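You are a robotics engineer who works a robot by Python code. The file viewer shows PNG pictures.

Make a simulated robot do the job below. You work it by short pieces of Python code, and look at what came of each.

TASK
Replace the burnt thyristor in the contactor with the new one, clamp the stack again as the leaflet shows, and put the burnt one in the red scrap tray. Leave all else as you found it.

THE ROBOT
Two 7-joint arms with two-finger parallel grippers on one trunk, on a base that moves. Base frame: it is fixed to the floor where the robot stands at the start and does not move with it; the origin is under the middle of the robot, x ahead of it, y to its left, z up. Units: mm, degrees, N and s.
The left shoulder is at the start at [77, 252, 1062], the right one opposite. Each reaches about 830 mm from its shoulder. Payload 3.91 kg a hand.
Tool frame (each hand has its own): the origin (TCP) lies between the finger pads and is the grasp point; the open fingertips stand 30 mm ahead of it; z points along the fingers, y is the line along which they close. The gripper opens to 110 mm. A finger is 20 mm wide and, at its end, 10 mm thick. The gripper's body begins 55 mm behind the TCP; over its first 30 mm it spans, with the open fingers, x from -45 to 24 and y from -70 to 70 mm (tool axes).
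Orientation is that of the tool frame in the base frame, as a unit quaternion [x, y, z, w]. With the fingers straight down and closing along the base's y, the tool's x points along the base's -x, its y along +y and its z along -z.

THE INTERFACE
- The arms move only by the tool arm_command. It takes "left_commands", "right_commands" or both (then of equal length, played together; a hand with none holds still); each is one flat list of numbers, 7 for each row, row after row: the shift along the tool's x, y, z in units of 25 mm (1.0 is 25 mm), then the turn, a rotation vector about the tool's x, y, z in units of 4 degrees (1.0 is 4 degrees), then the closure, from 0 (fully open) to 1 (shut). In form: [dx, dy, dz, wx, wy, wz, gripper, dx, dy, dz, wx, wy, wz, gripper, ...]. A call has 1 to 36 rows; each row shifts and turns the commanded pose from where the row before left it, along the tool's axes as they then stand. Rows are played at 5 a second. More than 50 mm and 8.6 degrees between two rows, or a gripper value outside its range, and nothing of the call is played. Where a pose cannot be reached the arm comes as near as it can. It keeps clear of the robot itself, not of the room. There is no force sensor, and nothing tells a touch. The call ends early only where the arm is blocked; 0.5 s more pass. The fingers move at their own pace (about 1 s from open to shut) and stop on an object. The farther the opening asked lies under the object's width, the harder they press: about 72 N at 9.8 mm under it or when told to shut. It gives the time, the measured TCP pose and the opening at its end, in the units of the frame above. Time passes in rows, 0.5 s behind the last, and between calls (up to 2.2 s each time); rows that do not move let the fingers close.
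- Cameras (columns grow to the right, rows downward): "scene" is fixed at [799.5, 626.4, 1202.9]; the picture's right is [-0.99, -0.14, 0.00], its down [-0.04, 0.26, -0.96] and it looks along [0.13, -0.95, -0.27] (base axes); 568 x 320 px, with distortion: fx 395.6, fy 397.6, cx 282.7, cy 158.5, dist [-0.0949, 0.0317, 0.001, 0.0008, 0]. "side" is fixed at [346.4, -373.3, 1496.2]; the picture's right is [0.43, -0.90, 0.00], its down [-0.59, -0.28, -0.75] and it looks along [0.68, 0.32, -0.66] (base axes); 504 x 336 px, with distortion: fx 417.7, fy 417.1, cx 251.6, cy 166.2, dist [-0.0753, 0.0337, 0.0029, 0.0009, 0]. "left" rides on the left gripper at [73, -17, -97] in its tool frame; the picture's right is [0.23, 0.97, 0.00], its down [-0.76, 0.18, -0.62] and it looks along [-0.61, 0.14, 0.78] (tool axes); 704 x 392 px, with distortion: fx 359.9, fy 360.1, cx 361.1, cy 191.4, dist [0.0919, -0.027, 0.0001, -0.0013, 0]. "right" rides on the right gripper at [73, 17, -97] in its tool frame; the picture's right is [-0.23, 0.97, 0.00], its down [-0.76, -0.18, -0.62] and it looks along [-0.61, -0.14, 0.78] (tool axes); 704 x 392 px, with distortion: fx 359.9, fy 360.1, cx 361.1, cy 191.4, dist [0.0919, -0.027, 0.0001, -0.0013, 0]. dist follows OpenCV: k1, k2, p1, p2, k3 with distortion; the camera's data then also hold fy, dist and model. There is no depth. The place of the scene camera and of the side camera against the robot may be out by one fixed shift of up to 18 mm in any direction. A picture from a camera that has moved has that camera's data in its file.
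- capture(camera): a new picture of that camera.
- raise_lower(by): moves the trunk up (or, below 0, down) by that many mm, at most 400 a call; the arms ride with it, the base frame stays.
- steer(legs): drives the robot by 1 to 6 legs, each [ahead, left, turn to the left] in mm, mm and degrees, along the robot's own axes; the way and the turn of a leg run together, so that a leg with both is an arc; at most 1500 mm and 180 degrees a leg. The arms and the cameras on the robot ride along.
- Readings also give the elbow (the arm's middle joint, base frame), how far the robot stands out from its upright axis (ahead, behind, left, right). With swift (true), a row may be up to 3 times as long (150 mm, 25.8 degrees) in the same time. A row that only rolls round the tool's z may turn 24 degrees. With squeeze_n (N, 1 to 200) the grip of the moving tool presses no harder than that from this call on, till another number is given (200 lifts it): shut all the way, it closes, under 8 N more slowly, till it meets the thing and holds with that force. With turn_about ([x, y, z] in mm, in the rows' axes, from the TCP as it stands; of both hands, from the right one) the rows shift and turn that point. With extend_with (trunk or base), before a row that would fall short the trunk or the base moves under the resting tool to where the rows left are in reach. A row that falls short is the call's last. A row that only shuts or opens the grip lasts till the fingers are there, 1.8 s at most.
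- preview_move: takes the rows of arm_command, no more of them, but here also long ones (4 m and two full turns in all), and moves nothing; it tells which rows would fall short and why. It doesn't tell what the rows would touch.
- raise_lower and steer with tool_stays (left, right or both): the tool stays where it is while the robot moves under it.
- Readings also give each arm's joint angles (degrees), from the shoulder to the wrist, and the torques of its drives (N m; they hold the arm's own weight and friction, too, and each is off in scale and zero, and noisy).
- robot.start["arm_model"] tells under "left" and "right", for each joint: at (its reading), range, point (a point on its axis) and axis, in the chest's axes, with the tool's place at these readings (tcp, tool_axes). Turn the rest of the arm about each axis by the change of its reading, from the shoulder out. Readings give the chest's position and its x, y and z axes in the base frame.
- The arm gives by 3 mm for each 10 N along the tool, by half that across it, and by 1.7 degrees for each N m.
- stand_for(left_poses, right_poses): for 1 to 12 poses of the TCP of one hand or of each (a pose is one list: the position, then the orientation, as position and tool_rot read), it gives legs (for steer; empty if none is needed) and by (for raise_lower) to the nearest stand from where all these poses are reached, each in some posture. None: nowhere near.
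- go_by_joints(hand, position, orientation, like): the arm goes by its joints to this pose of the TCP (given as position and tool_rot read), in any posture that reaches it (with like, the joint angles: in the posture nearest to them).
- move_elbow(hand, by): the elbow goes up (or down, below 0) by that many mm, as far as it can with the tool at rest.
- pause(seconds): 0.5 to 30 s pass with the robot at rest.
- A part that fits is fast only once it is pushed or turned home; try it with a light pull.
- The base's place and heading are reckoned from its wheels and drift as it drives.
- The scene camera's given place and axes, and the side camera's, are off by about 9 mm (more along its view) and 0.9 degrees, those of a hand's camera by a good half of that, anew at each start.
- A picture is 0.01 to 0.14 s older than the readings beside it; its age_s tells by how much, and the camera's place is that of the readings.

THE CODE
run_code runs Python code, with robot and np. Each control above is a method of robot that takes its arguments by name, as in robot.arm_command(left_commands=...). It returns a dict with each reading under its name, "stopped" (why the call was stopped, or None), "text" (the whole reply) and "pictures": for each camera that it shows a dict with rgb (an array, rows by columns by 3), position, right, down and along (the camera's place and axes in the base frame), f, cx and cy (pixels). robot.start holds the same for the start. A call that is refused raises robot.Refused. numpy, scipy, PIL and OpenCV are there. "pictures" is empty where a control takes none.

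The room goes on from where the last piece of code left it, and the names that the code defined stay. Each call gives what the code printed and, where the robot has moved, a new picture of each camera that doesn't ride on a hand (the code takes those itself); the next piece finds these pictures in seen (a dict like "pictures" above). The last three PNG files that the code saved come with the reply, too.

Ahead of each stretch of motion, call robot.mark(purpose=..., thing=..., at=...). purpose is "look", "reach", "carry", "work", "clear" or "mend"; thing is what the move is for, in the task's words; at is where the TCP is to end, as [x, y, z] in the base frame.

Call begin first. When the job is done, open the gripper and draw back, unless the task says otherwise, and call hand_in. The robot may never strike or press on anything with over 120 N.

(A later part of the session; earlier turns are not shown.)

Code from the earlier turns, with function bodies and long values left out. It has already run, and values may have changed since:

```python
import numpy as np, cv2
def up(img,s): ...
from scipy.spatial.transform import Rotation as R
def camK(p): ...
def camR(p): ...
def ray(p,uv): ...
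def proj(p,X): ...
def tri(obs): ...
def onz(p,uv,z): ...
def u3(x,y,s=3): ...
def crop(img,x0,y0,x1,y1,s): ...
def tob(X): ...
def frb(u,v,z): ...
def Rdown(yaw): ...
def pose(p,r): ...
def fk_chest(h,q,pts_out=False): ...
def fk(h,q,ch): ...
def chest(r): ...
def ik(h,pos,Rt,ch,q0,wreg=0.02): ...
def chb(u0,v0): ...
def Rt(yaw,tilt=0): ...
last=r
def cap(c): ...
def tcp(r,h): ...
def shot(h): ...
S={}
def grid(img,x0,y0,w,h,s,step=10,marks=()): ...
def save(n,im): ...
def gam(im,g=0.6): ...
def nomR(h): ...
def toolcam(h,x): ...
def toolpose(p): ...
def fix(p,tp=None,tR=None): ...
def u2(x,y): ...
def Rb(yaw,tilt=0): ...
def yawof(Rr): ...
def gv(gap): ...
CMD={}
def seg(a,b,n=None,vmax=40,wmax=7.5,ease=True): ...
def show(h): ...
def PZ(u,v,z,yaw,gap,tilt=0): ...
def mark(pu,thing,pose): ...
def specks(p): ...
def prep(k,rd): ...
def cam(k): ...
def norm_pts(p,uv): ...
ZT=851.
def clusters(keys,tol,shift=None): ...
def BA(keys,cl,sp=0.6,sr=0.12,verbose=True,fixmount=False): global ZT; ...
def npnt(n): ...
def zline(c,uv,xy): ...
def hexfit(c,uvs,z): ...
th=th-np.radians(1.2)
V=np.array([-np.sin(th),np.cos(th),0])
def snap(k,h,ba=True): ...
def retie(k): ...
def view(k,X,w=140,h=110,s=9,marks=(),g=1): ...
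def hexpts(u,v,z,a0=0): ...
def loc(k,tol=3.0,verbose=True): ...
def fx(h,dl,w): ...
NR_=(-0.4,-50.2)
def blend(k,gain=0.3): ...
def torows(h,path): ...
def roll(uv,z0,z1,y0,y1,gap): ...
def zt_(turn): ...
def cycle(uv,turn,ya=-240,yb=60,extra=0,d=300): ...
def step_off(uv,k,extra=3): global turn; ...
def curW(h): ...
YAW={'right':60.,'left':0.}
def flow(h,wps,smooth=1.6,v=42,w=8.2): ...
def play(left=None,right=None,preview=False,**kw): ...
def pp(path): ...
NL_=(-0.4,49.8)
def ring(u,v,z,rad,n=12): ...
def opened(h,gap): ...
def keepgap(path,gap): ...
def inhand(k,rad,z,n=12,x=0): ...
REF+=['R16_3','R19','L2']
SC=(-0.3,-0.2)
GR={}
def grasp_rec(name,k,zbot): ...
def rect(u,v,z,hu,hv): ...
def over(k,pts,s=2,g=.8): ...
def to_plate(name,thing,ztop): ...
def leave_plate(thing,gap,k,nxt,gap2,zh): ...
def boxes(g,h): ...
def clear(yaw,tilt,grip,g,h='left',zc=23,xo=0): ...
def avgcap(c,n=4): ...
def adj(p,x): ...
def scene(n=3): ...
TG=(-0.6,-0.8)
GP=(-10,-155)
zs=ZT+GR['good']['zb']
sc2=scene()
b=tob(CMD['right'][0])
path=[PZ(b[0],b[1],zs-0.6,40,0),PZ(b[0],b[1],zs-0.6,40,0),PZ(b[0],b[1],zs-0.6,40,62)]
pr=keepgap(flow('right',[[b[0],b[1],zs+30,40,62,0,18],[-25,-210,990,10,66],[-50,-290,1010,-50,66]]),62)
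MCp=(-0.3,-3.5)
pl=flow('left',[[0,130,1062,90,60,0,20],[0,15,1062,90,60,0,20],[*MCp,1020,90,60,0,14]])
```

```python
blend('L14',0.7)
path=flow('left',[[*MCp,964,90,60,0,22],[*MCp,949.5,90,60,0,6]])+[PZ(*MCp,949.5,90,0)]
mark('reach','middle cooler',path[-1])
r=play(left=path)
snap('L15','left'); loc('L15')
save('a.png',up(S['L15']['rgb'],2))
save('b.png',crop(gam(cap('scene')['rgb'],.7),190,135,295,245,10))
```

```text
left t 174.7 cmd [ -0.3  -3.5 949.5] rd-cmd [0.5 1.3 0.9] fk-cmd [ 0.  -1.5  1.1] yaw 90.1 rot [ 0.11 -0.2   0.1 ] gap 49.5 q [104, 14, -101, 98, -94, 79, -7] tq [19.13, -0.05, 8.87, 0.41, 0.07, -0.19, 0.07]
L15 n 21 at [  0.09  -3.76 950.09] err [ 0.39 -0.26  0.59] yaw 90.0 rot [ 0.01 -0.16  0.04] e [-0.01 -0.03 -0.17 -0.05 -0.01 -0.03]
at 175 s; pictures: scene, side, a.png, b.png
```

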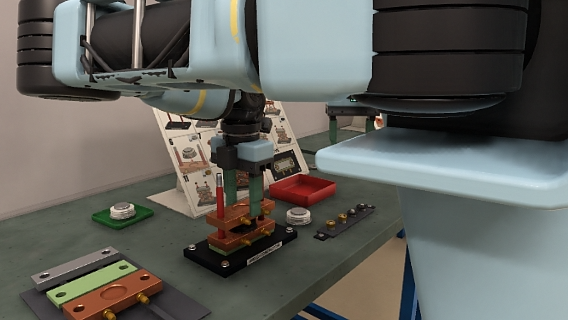

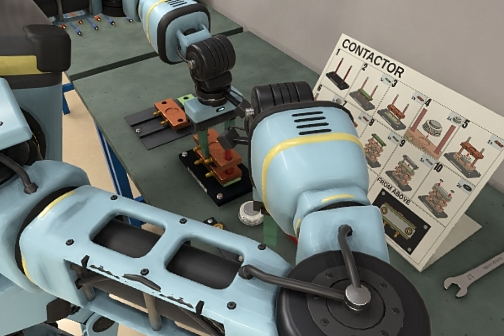

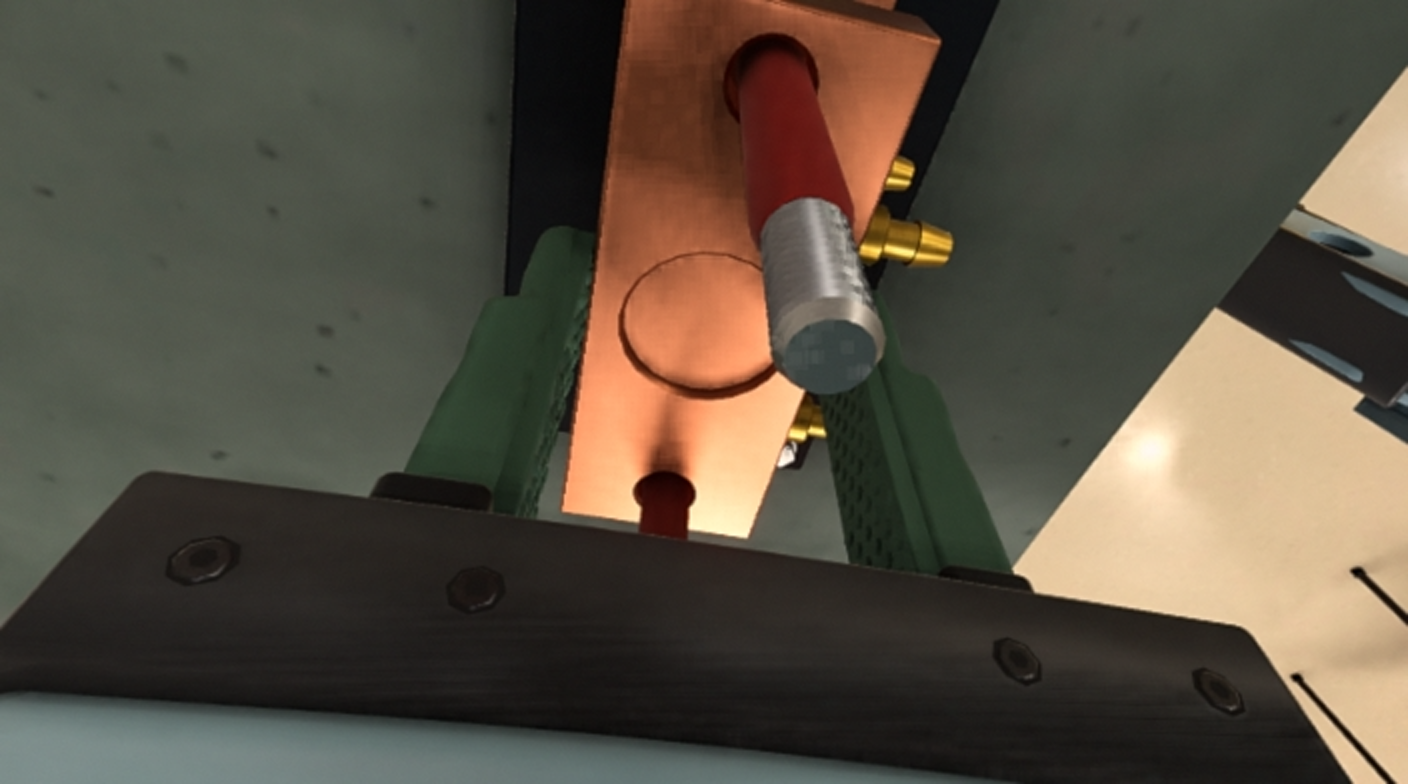

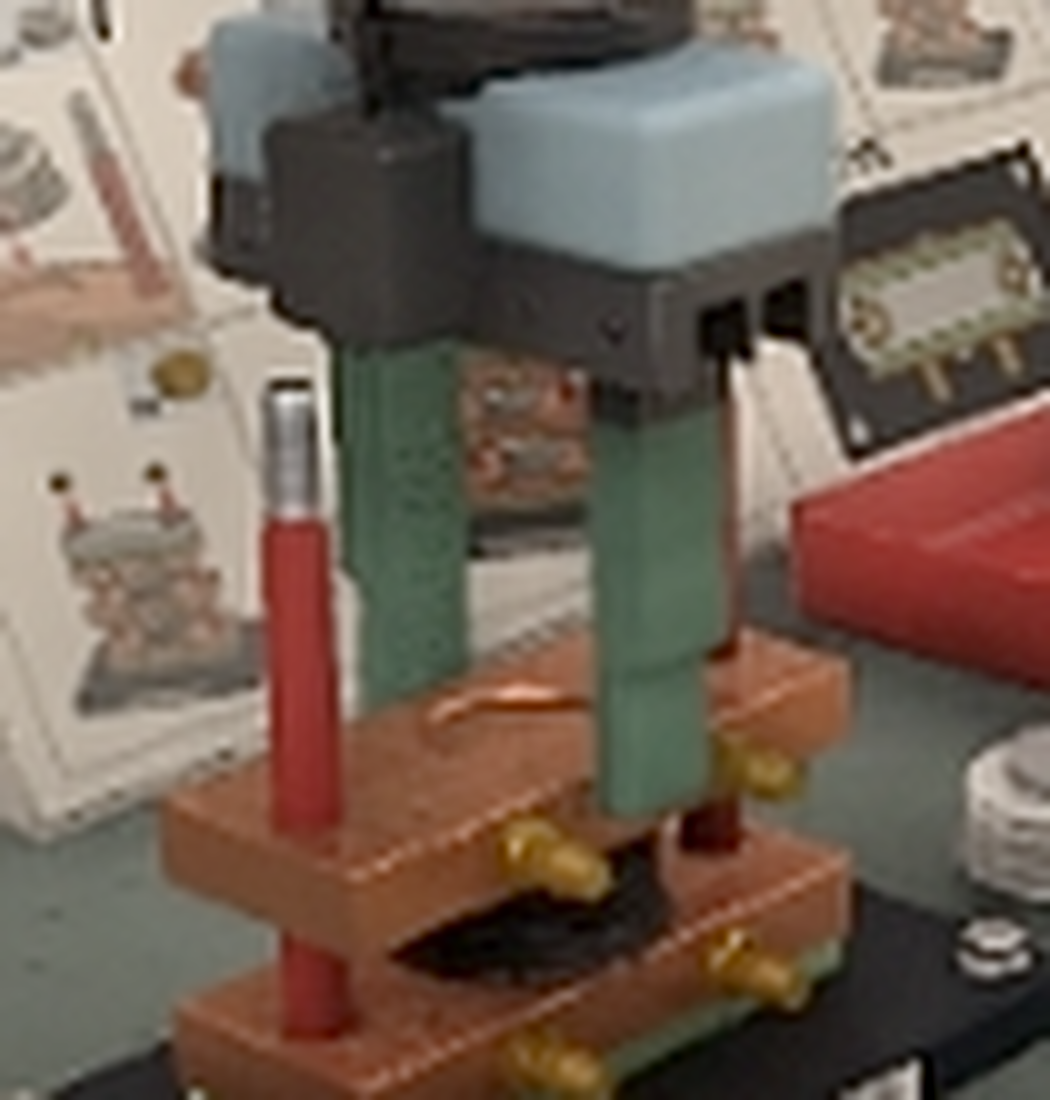

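```python
grasp_rec('c2','L15',912.5)
blend('L15',0.6)
PV=246.5
r=to_plate('c2','middle cooler',0)
PV=250.
snap('L16','left'); loc('L16')
save('a.png',up(S['L16']['rgb'],2))
sc2=scene(); save('b.png',grid(gam(sc2['rgb'],.7),195,155,95,105,11,marks=proj(sc2,ring(*SC,912.5,17,16)+ring(*SC,908.3,25,16))))
```

```text
c2 {'k': 'L15', 'at': array([  0.08707455,  -3.76353798, 950.08855106]), 'zb': np.float64(37.588551061774524)}
left t 179.4 cmd [-73.  246.5 899.6] rd-cmd [ 0.4 -1.6  1.9] fk-cmd [-1.2 -1.1  2. ] yaw 90.1 rot [ 0.06 -0.1   0.1 ] gap 49.5 q [100, 59, -108, 126, -107, 74, -22] tq [16.07, 0.02, 9.49, 2.82, 0.01, -0.15, 0.1]
L16 n 2 at [-73.26 245.61 901.22] err [-0.26 -0.89  1.63] yaw 90.1 rot [ 0.05 -0.07  0.1 ] e [ 0.24  0.14 -0.06  0.   -0.01 -0.01]
at 179 s; pictures: scene, side, a.png, b.png
```

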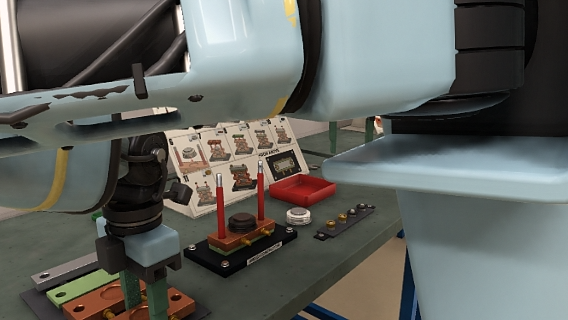

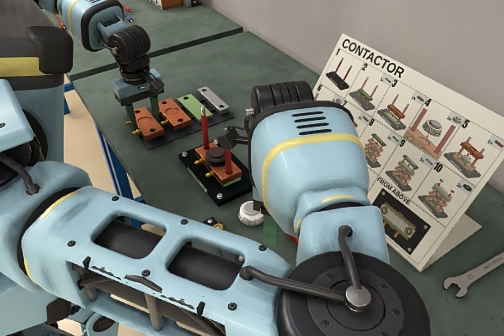

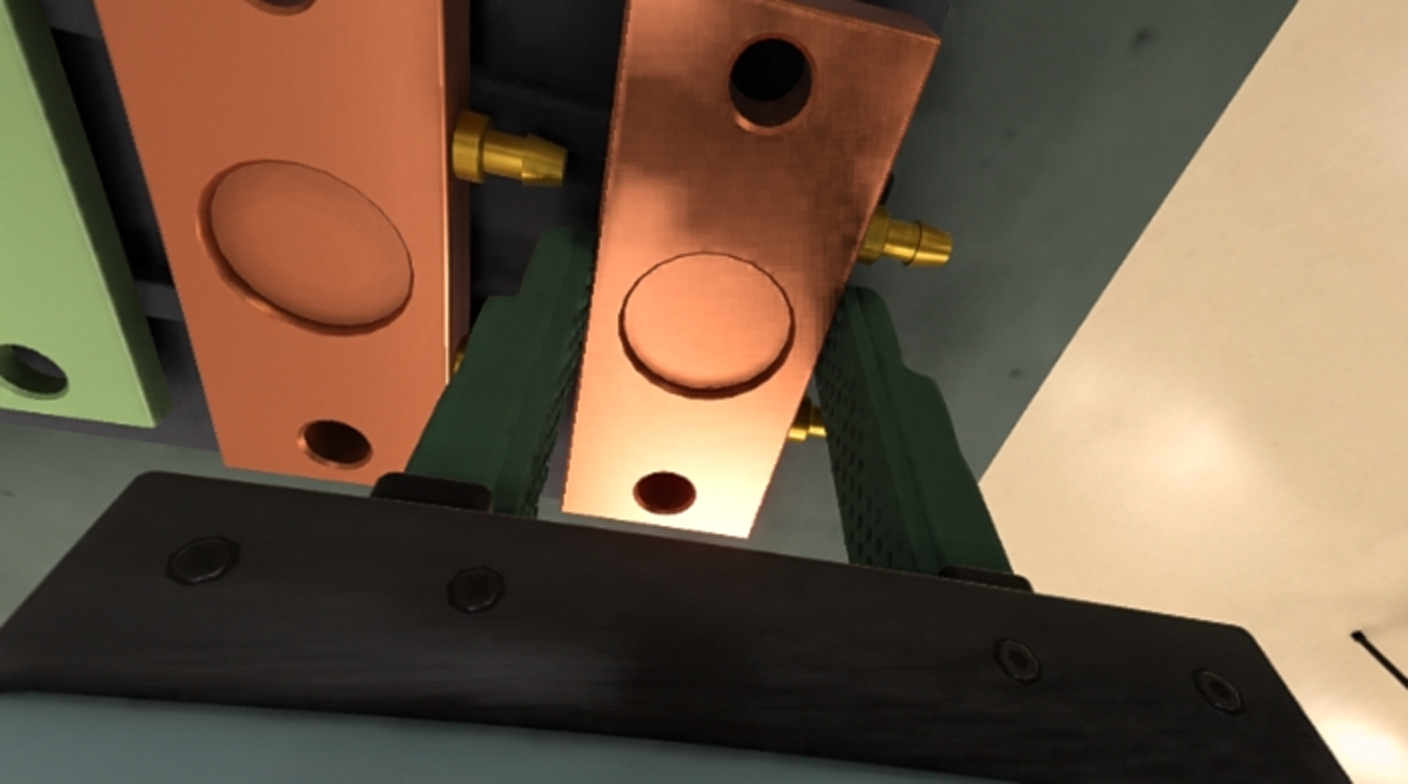

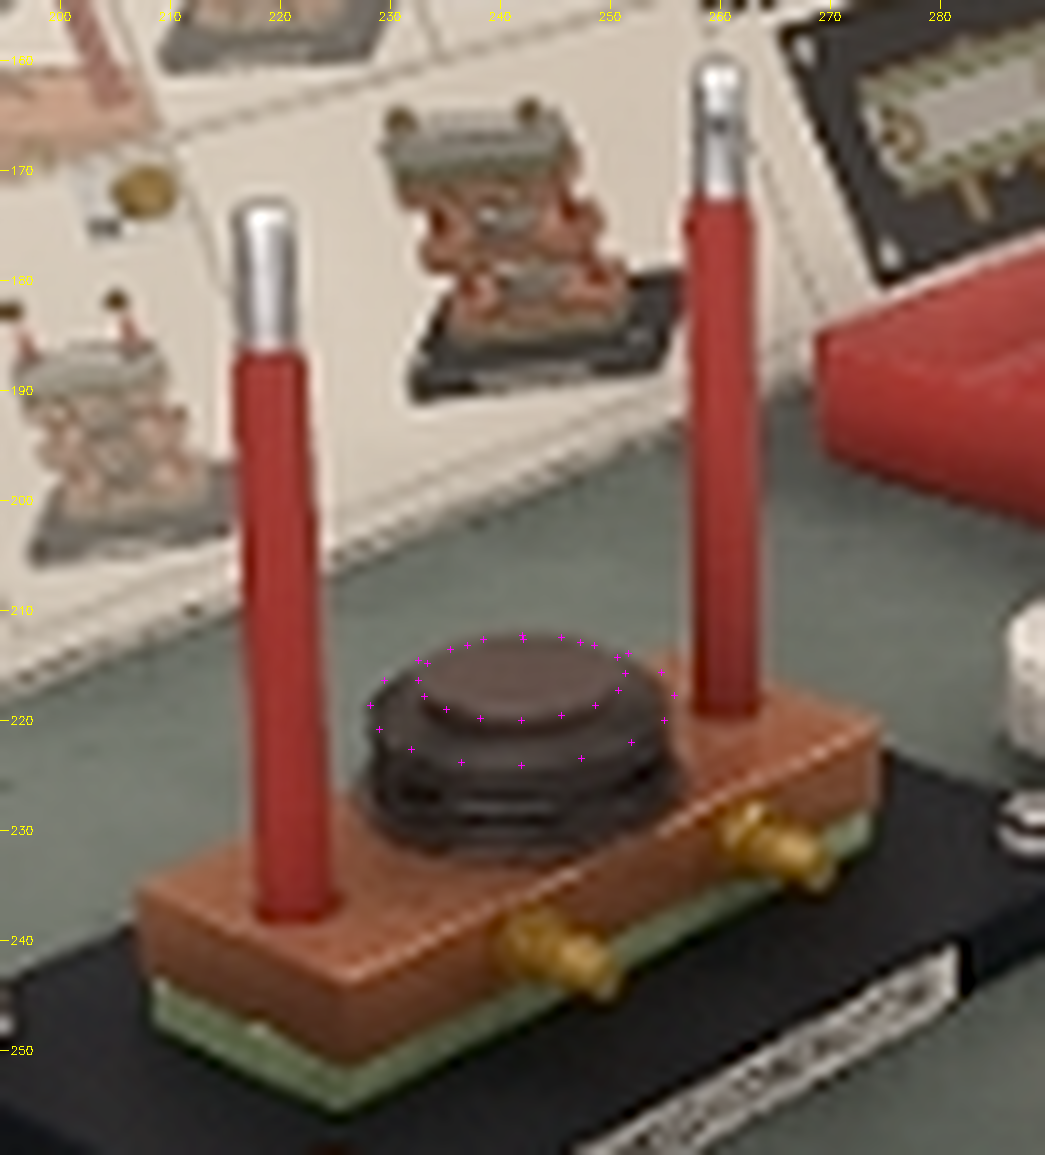

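```python
blend('L16',1.0)
b=tob(CMD['left'][0])
path=[PZ(b[0],b[1],b[2]-1.0,90,0),PZ(b[0],b[1],b[2]-1.0,90,58)]
path=[path[0]]+path
mark('clear','middle cooler',path[-1])
r=play(left=path)
snap('L17','left'); loc('L17'); blend('L17',0.3)
def GP_(u,v,z,yaw,gap,tilt,xo=-3,zc=23,sp=None):
    T=np.array([u,v,z],float)-Rt(yaw,tilt)@np.array([xo,0,zc]); return [*T,yaw,gap,tilt]+([sp] if sp else [])
print(clear(-90,-3,[0,0,905],62,'right',xo=-3))
pl=keepgap(flow('left',[[b[0],b[1],b[2]+30,90,58,0,18],[-20,265,1000,65,62],[70,260,1030,30,66]]),58)
pr=flow('right',[[-40,-200,1060,-62,66],[-5,-20,1062,-88,66,-3],GP_(*SC,995,-90,66,-3,sp=20)])
print(len(pl),len(pr)); play(left=pl,right=pr,preview=True)
mark('reach','burnt thyristor',pr[-1])
r=play(left=pl,right=pr)
snap('R31','right'); loc('R31')
save('a.png',over('R31',ring(*SC,912.5,17,24)+ring(*SC,908.3,25,24)+[frb(*NL_,1003),frb(*NR_,1003)],3)[:900,600:1600])
```

```text
left t 180.3 cmd [-73.3 245.6 900.2] rd-cmd [ 0.7  0.9 -1.5] fk-cmd [-1.   0.6  0.2] yaw 89.6 rot [ 0.15  0.21 -0.41] gap 57.6 q [100, 59, -108, 126, -107, 73, -23] tq [13.29, 1.29, 7.56, 1.85, 0.12, -0.27, -0.01]
L17 n 3 at [-73.07 246.21 899.61] err [ 0.19  0.6  -0.6 ] yaw 89.6 rot [ 0.06  0.23 -0.43] e [ 0.07  0.21  0.06  0.01  0.   -0.01]
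(np.float64(3.516137316659183), 5)
11 11
11 rows: every row is in reach
left t 182.9 cmd [  70.  260. 1030.] rd-cmd [ 1.4  1.3 -0.8] fk-cmd [ 1.7  1.6 -0.9] yaw 29.9 rot [-0.22  0.35 -0.09] gap 66.5 q [112, 48, -98, 98, -86, 86, -103] tq [18.17, -0.76, 8.77, 0.1, -0.04, -0.3, 0.13]
right t 182.9 cmd [  -0.3    4.  1017.8] rd-cmd [ 0.  -0.5 -1.4] fk-cmd [ 0.1  0.4 -0.9] yaw -89.9 rot [-0.09  0.09  0.1 ] gap 65.8 q [108, 10, -94, 95, -88, 89, -3] tq [13.71, 0.83, 7.71, 0.49, -0.04, 0.08, 0.0]
R31 n 14 at [   0.02    4.14 1016.9 ] err [ 0.32  0.14 -0.91] yaw -89.8 rot [-0.15  0.23  0.2 ] e [ 0.08 -0.17  0.13 -0.05 -0.01 -0.01]
at 183 s; pictures: scene, side, a.png
```

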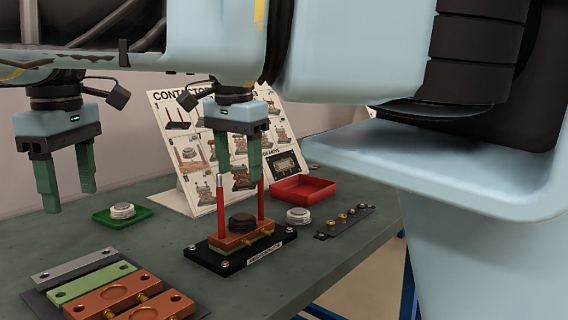

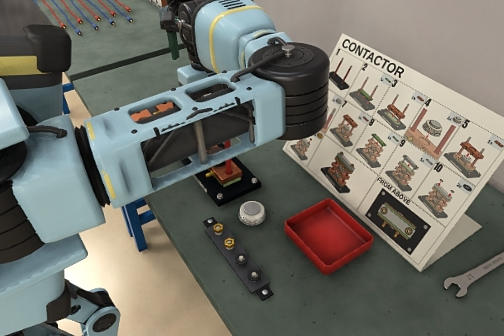

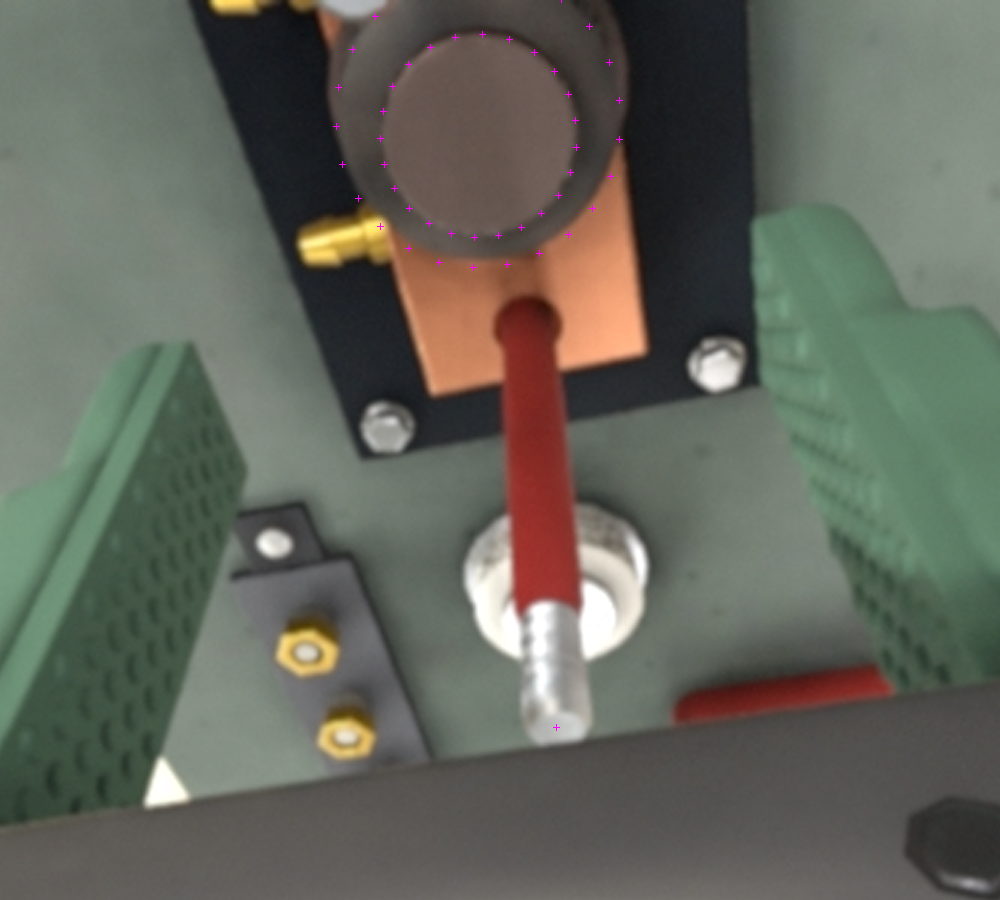

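```python
for k,o in {'a':[('R0',u2(420,175)),('R1',u2(207,297))],'b':[('R0',u2(608,128)),('R1',u2(422,200))],'c':[('R0',u2(488,321)),('R1',u2(360,445))]}.items():
    X,e=tri([(cam(a),b) for a,b in o]);print(k,tob(X).round(1),np.round(e,1))
print([tob(onz(cam('R0'),u2(*uv),877)).round() for uv in[(420,175),(608,128),(488,321),(655,298)]])
blend('R31',0.7)
TB=(-0.2,0.2)
path=flow('right',[GP_(*TB,925,-90,64,-3,sp=20),GP_(*TB,905.5,-90,62,-3,sp=8)])
g=GP_(*TB,905.5,-90,0,-3); path+=[PZ(*g)]
mark('reach','burnt thyristor',path[-1])
r=play(right=path)
snap('R32','right'); loc('R32')
save('a.png',up(S['R32']['rgb'],2))
save('b.png',crop(gam(cap('scene')['rgb'],.7),190,135,295,245,10))
```

```text
a [  20.6 -344.1  881.5] [0.1 0.1]
b [  18.2 -223.1  863.3] [0.1 0.1]
c [ 137.  -349.7  874.5] [0.3 0.3]
[array([  22., -346.,  877.]), array([  14., -220.,  877.]), array([ 135., -348.,  877.]), array([ 138., -222.,  877.])]
right t 185.5 cmd [ -0.2   4.4 928.3] rd-cmd [-1.1  0.7 -0.7] fk-cmd [-0.5  1.   0.6] yaw -90.0 rot [-0.04 -0.01 -0.  ] gap 49.4 q [101, 8, -101, 93, -96, 82, -3] tq [13.89, -0.93, 7.68, 1.4, 0.06, 0.17, 0.0]
R32 n 13 at [ -0.84   5.41 928.56] err [-0.64  1.01  0.25] yaw -90.1 rot [-0.07 -0.01 -0.05] e [-0.12 -0.15  0.51 -0.03  0.01 -0.03]
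at 186 s; pictures: scene, side, a.png, b.png
```

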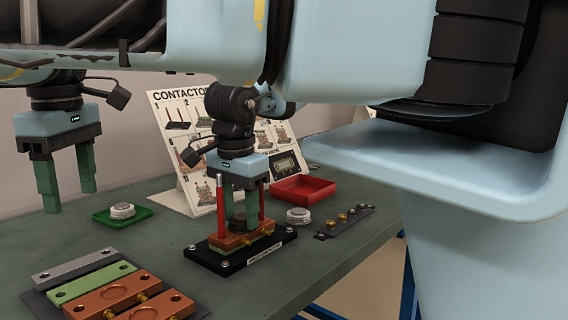

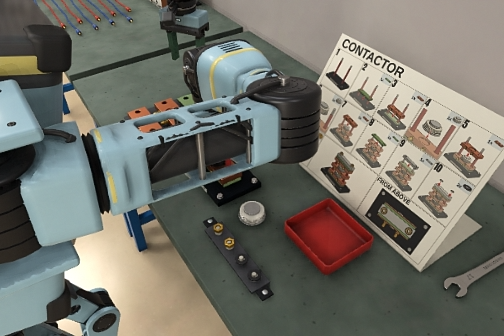

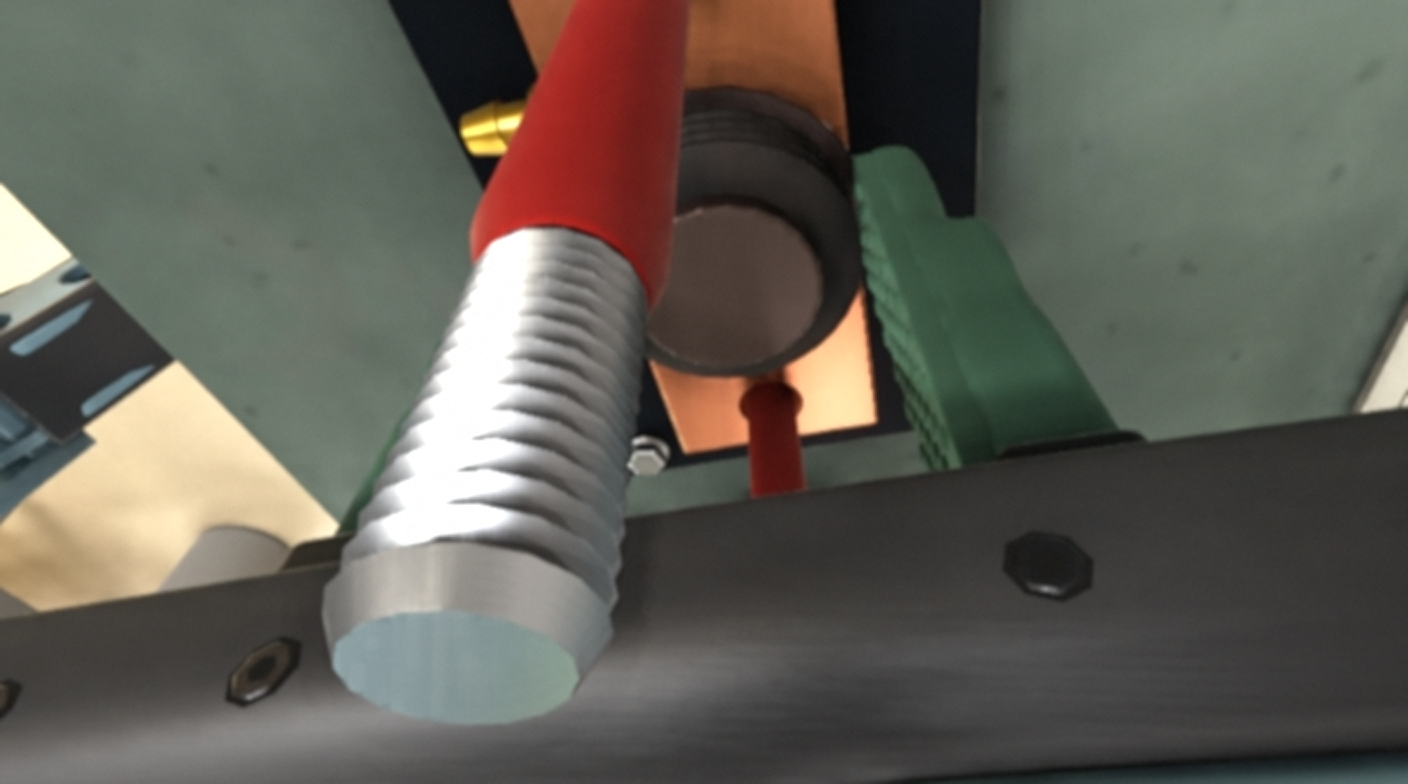

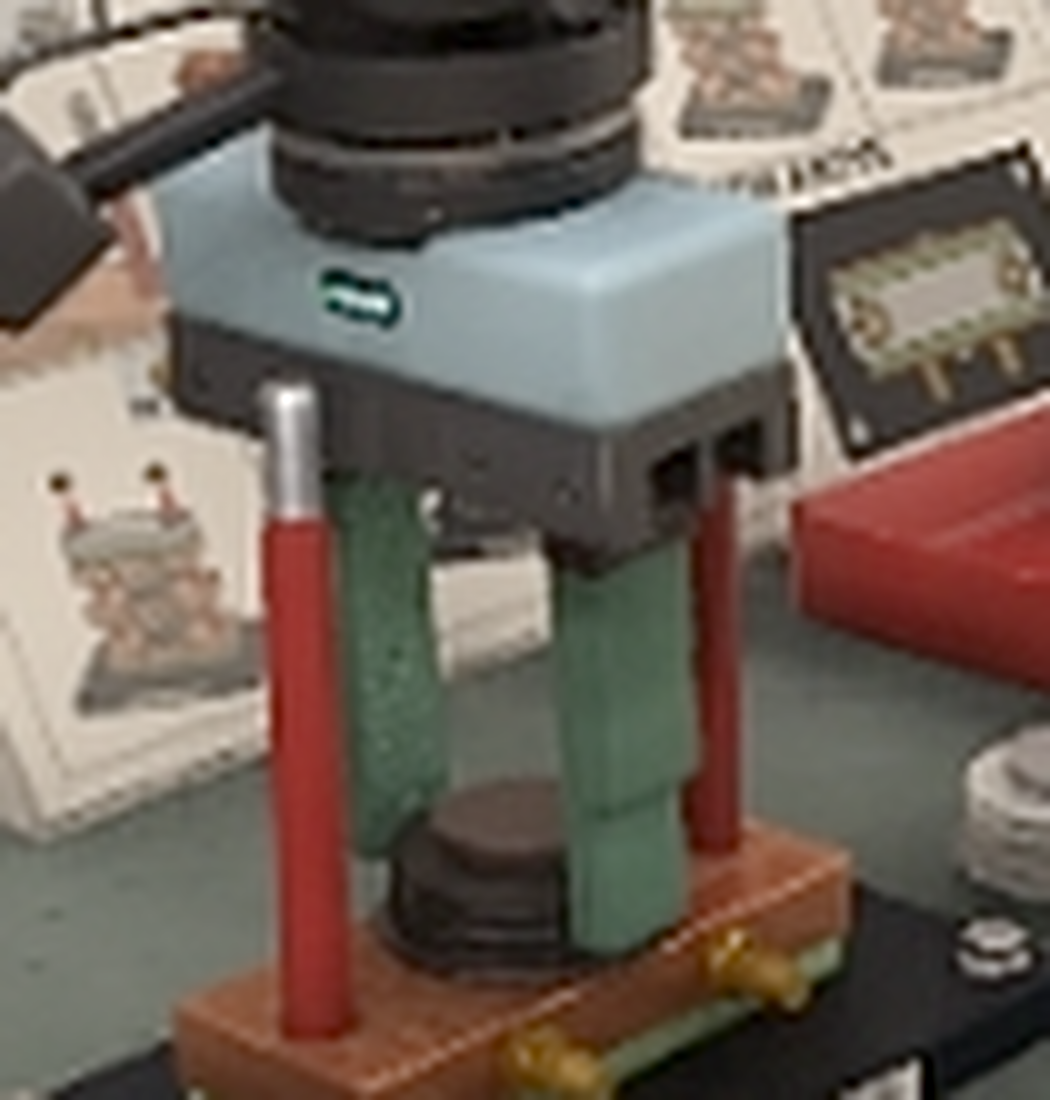

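```python
grasp_rec('burnt','R32',886.4)
blend('R32',0.5)
b=tob(CMD['right'][0]); RP=(76,-279); zs=852.6+GR['burnt']['zb']
path=flow('right',[[b[0],b[1],945,-90,0,-3,10],[b[0],b[1],1056,-90,0,-3,28],[8,-25,1070,-90,0,-3],[55,-200,1055,-90,0,-3],[*RP,980,-90,0,-3],[*RP,zs+14,-90,0,-3,30],[*RP,zs,-90,0,-3,5]])
play(right=path,preview=True)
mark('carry','burnt thyristor',path[-1])
r=play(right=path)
snap('R33','right'); loc('R33')
save('a.png',up(S['R33']['rgb'],2))
sc2=scene(); save('b.png',grid(gam(sc2['rgb'],.7),195,155,145,105,9,marks=proj(sc2,ring(*SC,890,18.3,16))))
```

```text
burnt {'k': 'R32', 'at': array([ -0.8392771 ,   5.41150851, 928.55833701]), 'zb': np.float64(42.15833701240854)}
21 rows: every row is in reach
right t 189.8 cmd [  76.  -279.   894.8] rd-cmd [-0.4  0.   1.1] fk-cmd [ 0.4 -1.   2. ] yaw -90.0 rot [-0.04 -0.01 -0.  ] gap 49.2 q [98, 47, -100, 96, -100, 77, -36] tq [12.54, 0.72, 7.29, 0.8, -0.1, -0.17, -0.05]
R33 n 6 at [  76.23 -279.44  896.77] err [ 0.23 -0.44  2.02] yaw -90.1 rot [-0.05 -0.03 -0.06] e [ 0.06  0.18 -0.05  0.01 -0.01 -0.04]
at 190 s; pictures: scene, side, a.png, b.png
```

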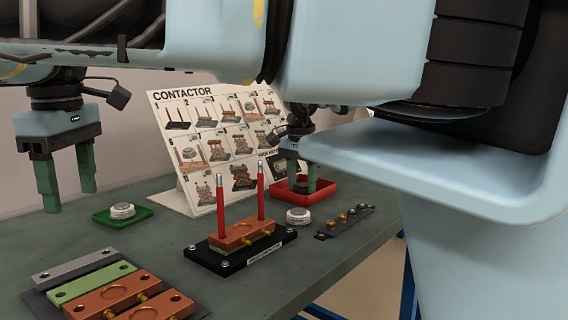

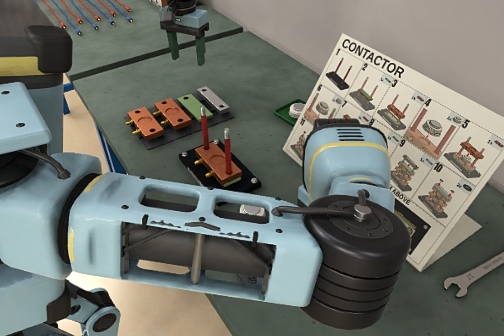

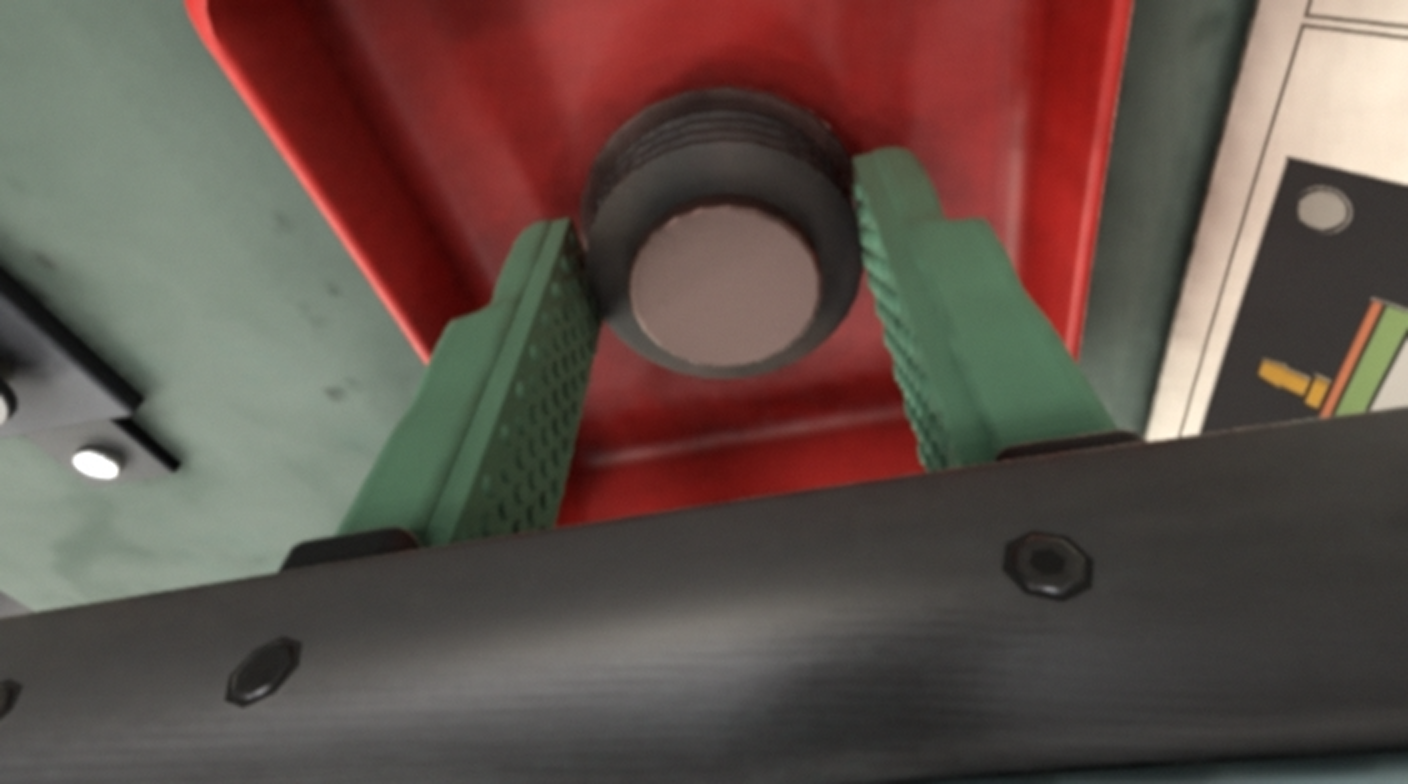

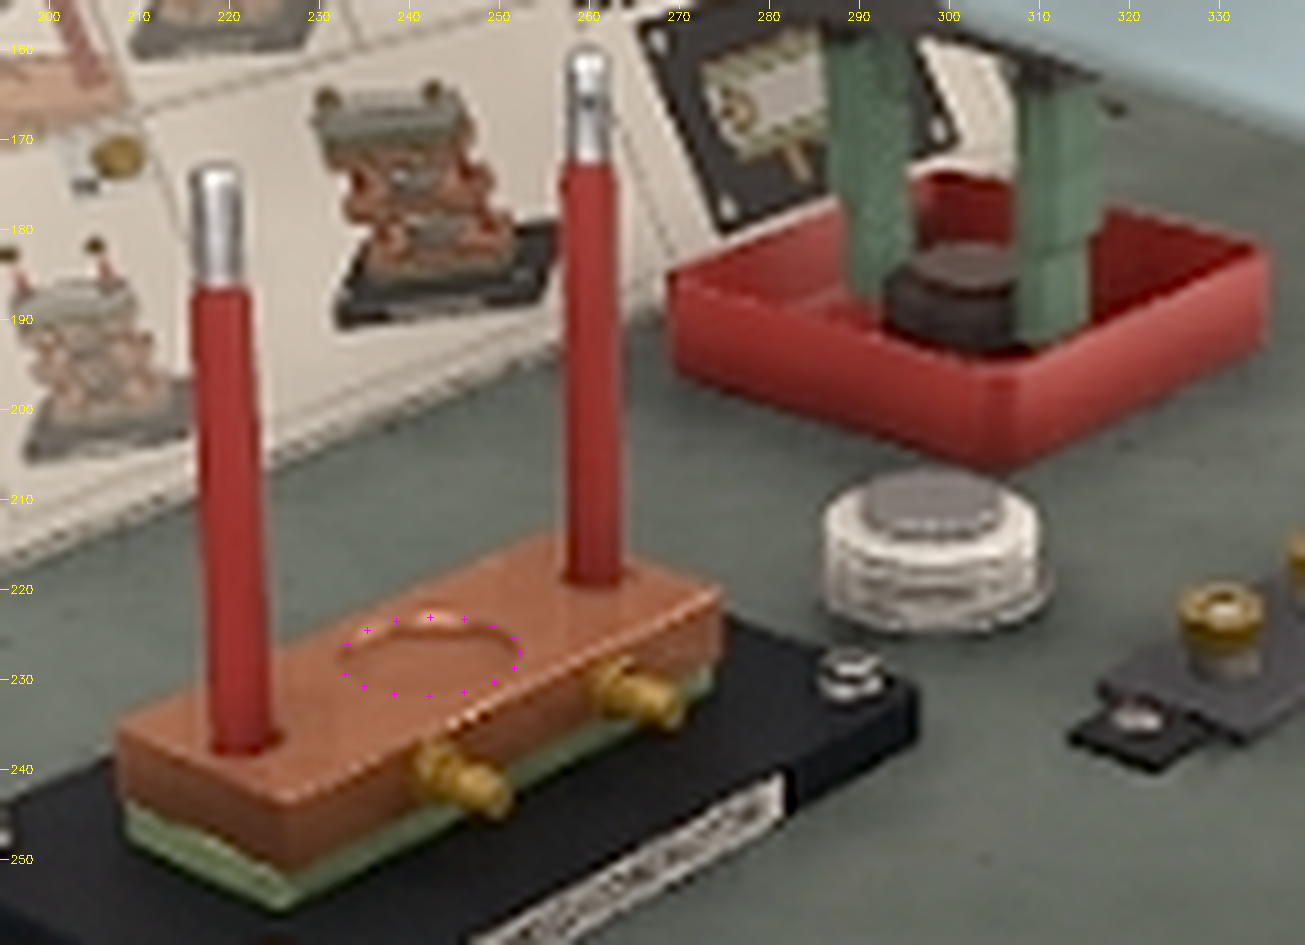

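```python
b=tob(CMD['right'][0])
path=opened('right',62)+keepgap(flow('right',[[b[0],b[1],935,-90,62,-3,18],[20,-285,985,-50,64,0]]),62)
mark('clear','burnt thyristor',path[-1])
r=play(right=path)
YAW['left']=30.
NEW=(293.8,78.7)
for yaw,tilt in((10,-3),(0,-3)):
    t=GP_(*NEW,871,yaw,62,tilt)
    pv=flow('left',[[*t[:2],960,yaw,64,tilt],t])
    r=play(left=pv,preview=True)
print(robot.stand_for(left_poses=[pose(pv[-1][0],pv[-1][1])])['text'])
print(last['chest position'],last['trunk travel left (down, up)'])
# own model: chest poses seen at two trunk heights
def chest_at(dz):
    f=-dz/150.; x=17.4+f*(60.1-17.4); z=1224.4+f*(1072.7-1224.4); a=np.radians(16.74+f*(32.25-16.74))
    x0,y0,hd=last['robot x, y, heading']; Rz=R.from_euler('z',hd,degrees=True)
    return (np.array([x0,y0,0])+Rz.apply([x,0,z]),(Rz*R.from_euler('y',a)).as_matrix())
for dz in(0,-100,-130,-150,-180):
    for z in(871,930):
        t=GP_(*NEW,z,10,62,-3); q,e,mg,el=ik('left',frb(*t[:3]),Rb(10,-3).as_matrix(),chest_at(dz),last['left_joint angles']); print(dz,z,q.round(),round(e,1),tob(el).round())
```

```text
right t 192.6 cmd [  20. -285.  985.] rd-cmd [-0.3 -0.9  0.2] fk-cmd [-0.7 -0.6 -0.7] yaw -50.1 rot [ 0.11 -0.4  -0.1 ] gap 63.1 q [106, 57, -97, 114, -93, 83, -71] tq [11.17, -0.33, 7.49, 0.43, 0.08, 0.04, -0.05]
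11 rows: left hand would fall short: row 7, 8, 9, 10 (row 7: the arm is stretched; short by 7.0 mm and 0.0 degrees; the last pose is in reach with the trunk moved by -250.0 mm; with extend_with the robot looks for a place from which the rows are in reach)
11 rows: left hand would fall short: row 7, 8, 9, 10 (row 7: the arm is stretched; short by 6.0 mm and 1.0 degrees; the last pose is in reach with the trunk moved by -250.0 mm; with extend_with the robot looks for a place from which the rows are in reach)
legs: [[150.0, 0.0, 0.0]]
by: -100.0
[593.4, 187.1, 1223.7] [-472.0, 42.0]
0 871 [  95.  -11.  -98.    8.  -86.   73. -153.] 53.4 [ -74.  148. 1149.]
0 930 [ 100.  -11.  -97.    8.  -86.   78. -153.] 44.3 [ -69.  147. 1179.]
-100 871 [ 115.  -11.  -94.    9.  -88.   83. -152.] 16.9 [ -40.  147. 1098.]
-100 930 [ 120.  -12.  -93.    6.  -87.   89. -153.] 17.4 [ -42.  140. 1127.]
-130 871 [ 120.  -14.  -91.    3.  -90.   87. -155.] 10.8 [ -36.  130. 1082.]
-130 930 [ 126.  -14.  -91.    2.  -88.   92. -156.] 13.4 [ -38.  128. 1112.]
-150 871 [ 124.   -8.  -91.   15.  -89.   89. -148.] 5.4 [ -23.  162. 1073.]
-150 930 [ 130.   -7.  -91.   17.  -88.   94. -148.] 10.1 [ -24.  168. 1104.]
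-180 871 [ 130.  -10.  -91.   13.  -88.   92. -150.] 0.0 [ -17.  155. 1058.]
-180 930 [ 136.   -7.  -91.   17.  -86.   96. -147.] 7.5 [ -19.  169. 1090.]
at 193 s; pictures: scene, side
```

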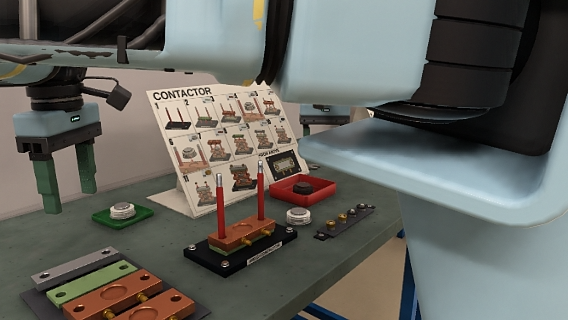

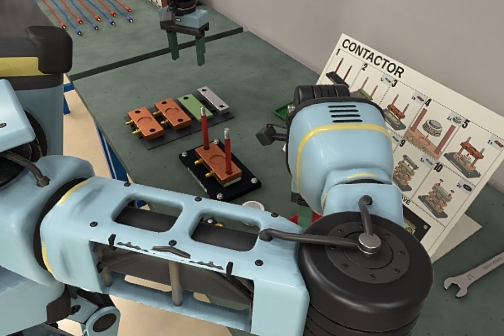

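```python
sc2=scene()
def onv(c,uv,v):
    o,d=ray(c,uv); t=(v-tob(o)[1])/(d@V); return tob(o+t*d).round()
print('robot',tob(np.r_[last['robot x, y, heading'][:2],0]),last['robot x, y, heading'][2]-np.degrees(th))
for uv in[(300,145),(397,195),(405,250),(419,318)]: print(uv,[onv(sc2,uv,v).tolist() for v in(-26,50,120)])
print('edge',[tob(onz(cam('L2'),u2(*uv),ZT)).round() for uv in[(1178,0),(945,412)]])
save('a.png',np.hstack([grid(gam(S['L2']['rgb'],.7),500,20,204,200,4),grid(gam(S['R6']['rgb'],.7),500,40,204,200,4)]))
for a,b in [((555,58),(570,100)),((572,112),(560,149)),((593,78),(582,119))]:
    X,e=tri([(cam('L2'),a),(cam('R6'),b)]);print(tob(X).round(),np.round(e,1))
```

```text
robot [-418.21887075  -25.444946      0.        ] 2.0000000000000036
(300, 145) [[-110.0, -26.0, 1057.0], [-167.0, 50.0, 1080.0], [-221.0, 120.0, 1102.0]]
(397, 195) [[-277.0, -26.0, 1014.0], [-308.0, 50.0, 1044.0], [-337.0, 120.0, 1072.0]]
(405, 250) [[-296.0, -26.0, 937.0], [-325.0, 50.0, 979.0], [-351.0, 120.0, 1018.0]]
(419, 318) [[-328.0, -26.0, 840.0], [-351.0, 50.0, 897.0], [-373.0, 120.0, 950.0]]
edge [array([-169.,  -58.,  849.]), array([-168.,  153.,  849.])]
[-232.   -3.  754.] [10.9 10.9]
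[-427.  128.  551.] [0.8 0.8]
[-415.   63.  563.] [1.6 1.6]
at 193 s; pictures: a.png
```

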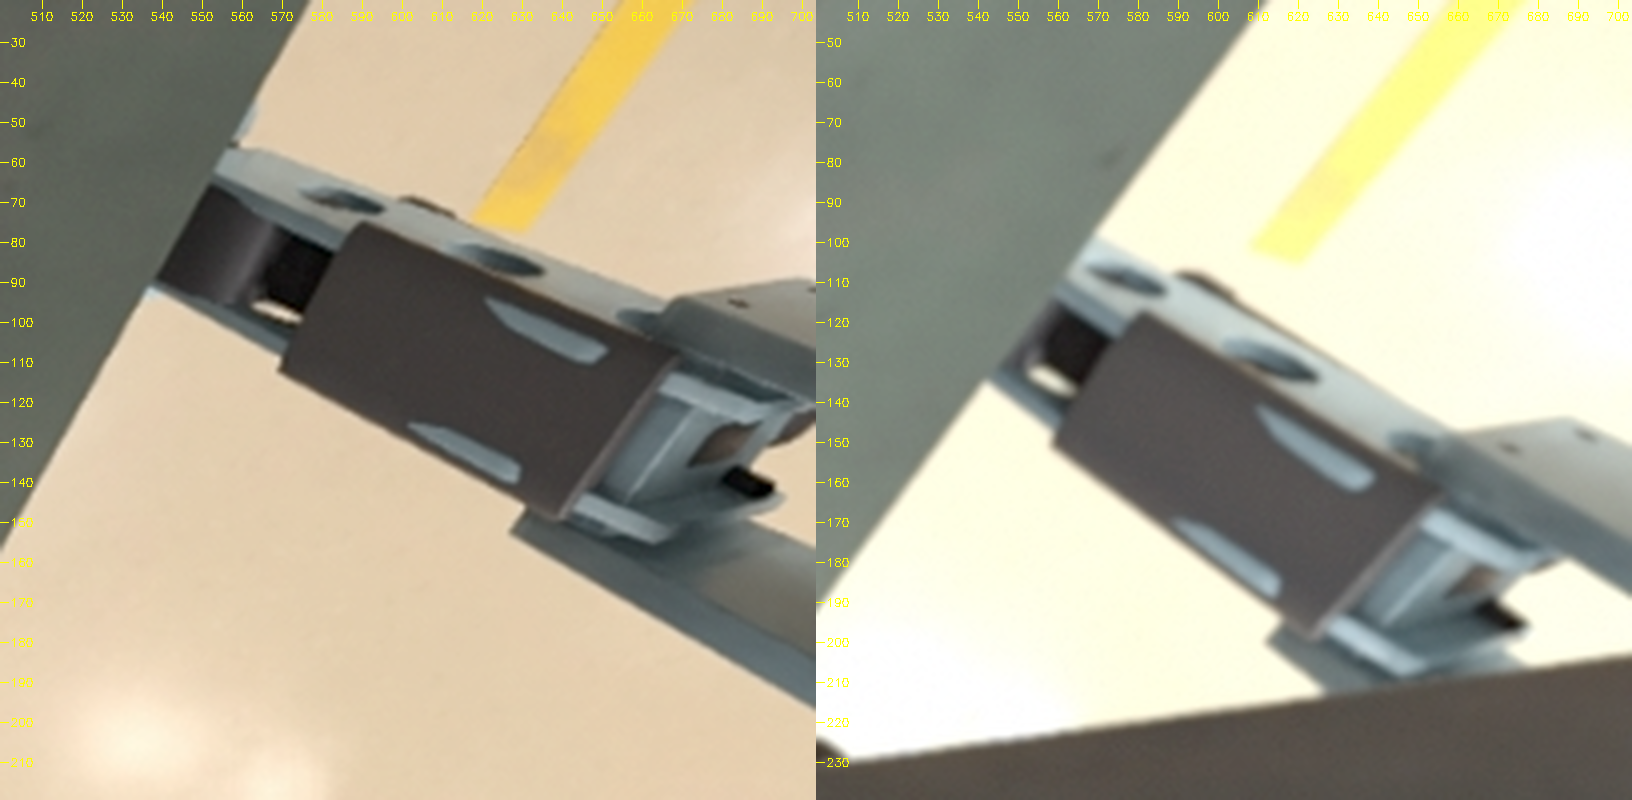

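```python
TW=[np.zeros(3),R.identity()]   # world <- reported
_prep=prep
def prep(k,rd):
    _prep(k,rd); p=S[k]; p['raw']=(p['p0'].copy(),p['R0']); p['p0']=TW[1].apply(p['p0'])+TW[0]; p['R0']=TW[1]*p['R0']
def drive(legs):
    global last
    x0,y0,h0=last['robot x, y, heading']; r=robot.steer(legs=legs); last=r; x1,y1,h1=r['robot x, y, heading']
    dR=R.from_euler('z',h1-h0,degrees=True); a=TW[1].apply([x0,y0,0])+TW[0]; b=TW[1].apply([x1,y1,0])+TW[0]
    for h in CMD: CMD[h][0]=dR.apply(CMD[h][0]-a)+b; CMD[h][1]=dR*CMD[h][1]; YAW[h]+=h1-h0
    print(r['stopped'],r['robot x, y, heading'],tob(b).round(1)); show('left'); show('right')
def reloc(ks):
    keys=REF+ks; n=len(keys); sp=np.full((n,3),.6); sr=np.full((n,3),.12); sp[-len(ks):,:2]=6; sr[-len(ks):,2]=1.0
    for tol in(7,4,2.5): cl=clusters(keys,tol); BA(keys,cl,sp=sp,sr=sr,verbose=False)
    for k in ks: print(k,'n',sum(any(a==k for a,i in m) for m in cl),'e',S[k]['e'].round(2))
mark('reach','new thyristor',PZ(155,263,1030,30,66))
drive([[85,0,0]])
snap('L18','left');snap('R34','right'); reloc(['L18','R34'])
save('a.png',over('L18',ring(*NEW,878,17,16)));save('b.png',up(S['R34']['rgb'],2))
```

```text
None [648.8, 154.3, -30.4] [-339.5  -22.8    0. ]
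left t 194.3 cmd [ 149.7  260.9 1030. ] rd-cmd [ 4.4  3.7 -1. ] fk-cmd [5.3 3.4 0.3] yaw 30.3 rot [-0.34  0.35  0.45] gap 66.5 q [114, 48, -99, 98, -86, 85, -103] tq [18.82, -0.72, 9.0, -0.22, 0.03, -0.22, 0.06]
right t 194.3 cmd [  97.8 -283.9  985. ] rd-cmd [ 5.   0.7 -0.8] fk-cmd [ 5.1  1.9 -0.7] yaw -50.3 rot [ 0.01 -0.16 -0.06] gap 63.1 q [106, 57, -97, 114, -93, 83, -71] tq [11.49, 0.29, 7.58, 0.8, 0.02, 0.08, -0.01]
L18 n 33 e [ 0.02 -0.01 -0.46  0.    0.04 -0.13]
R34 n 9 e [ 0.49  1.4   0.03 -0.02  0.01  0.24]
at 194 s; pictures: scene, side, a.png, b.png
```

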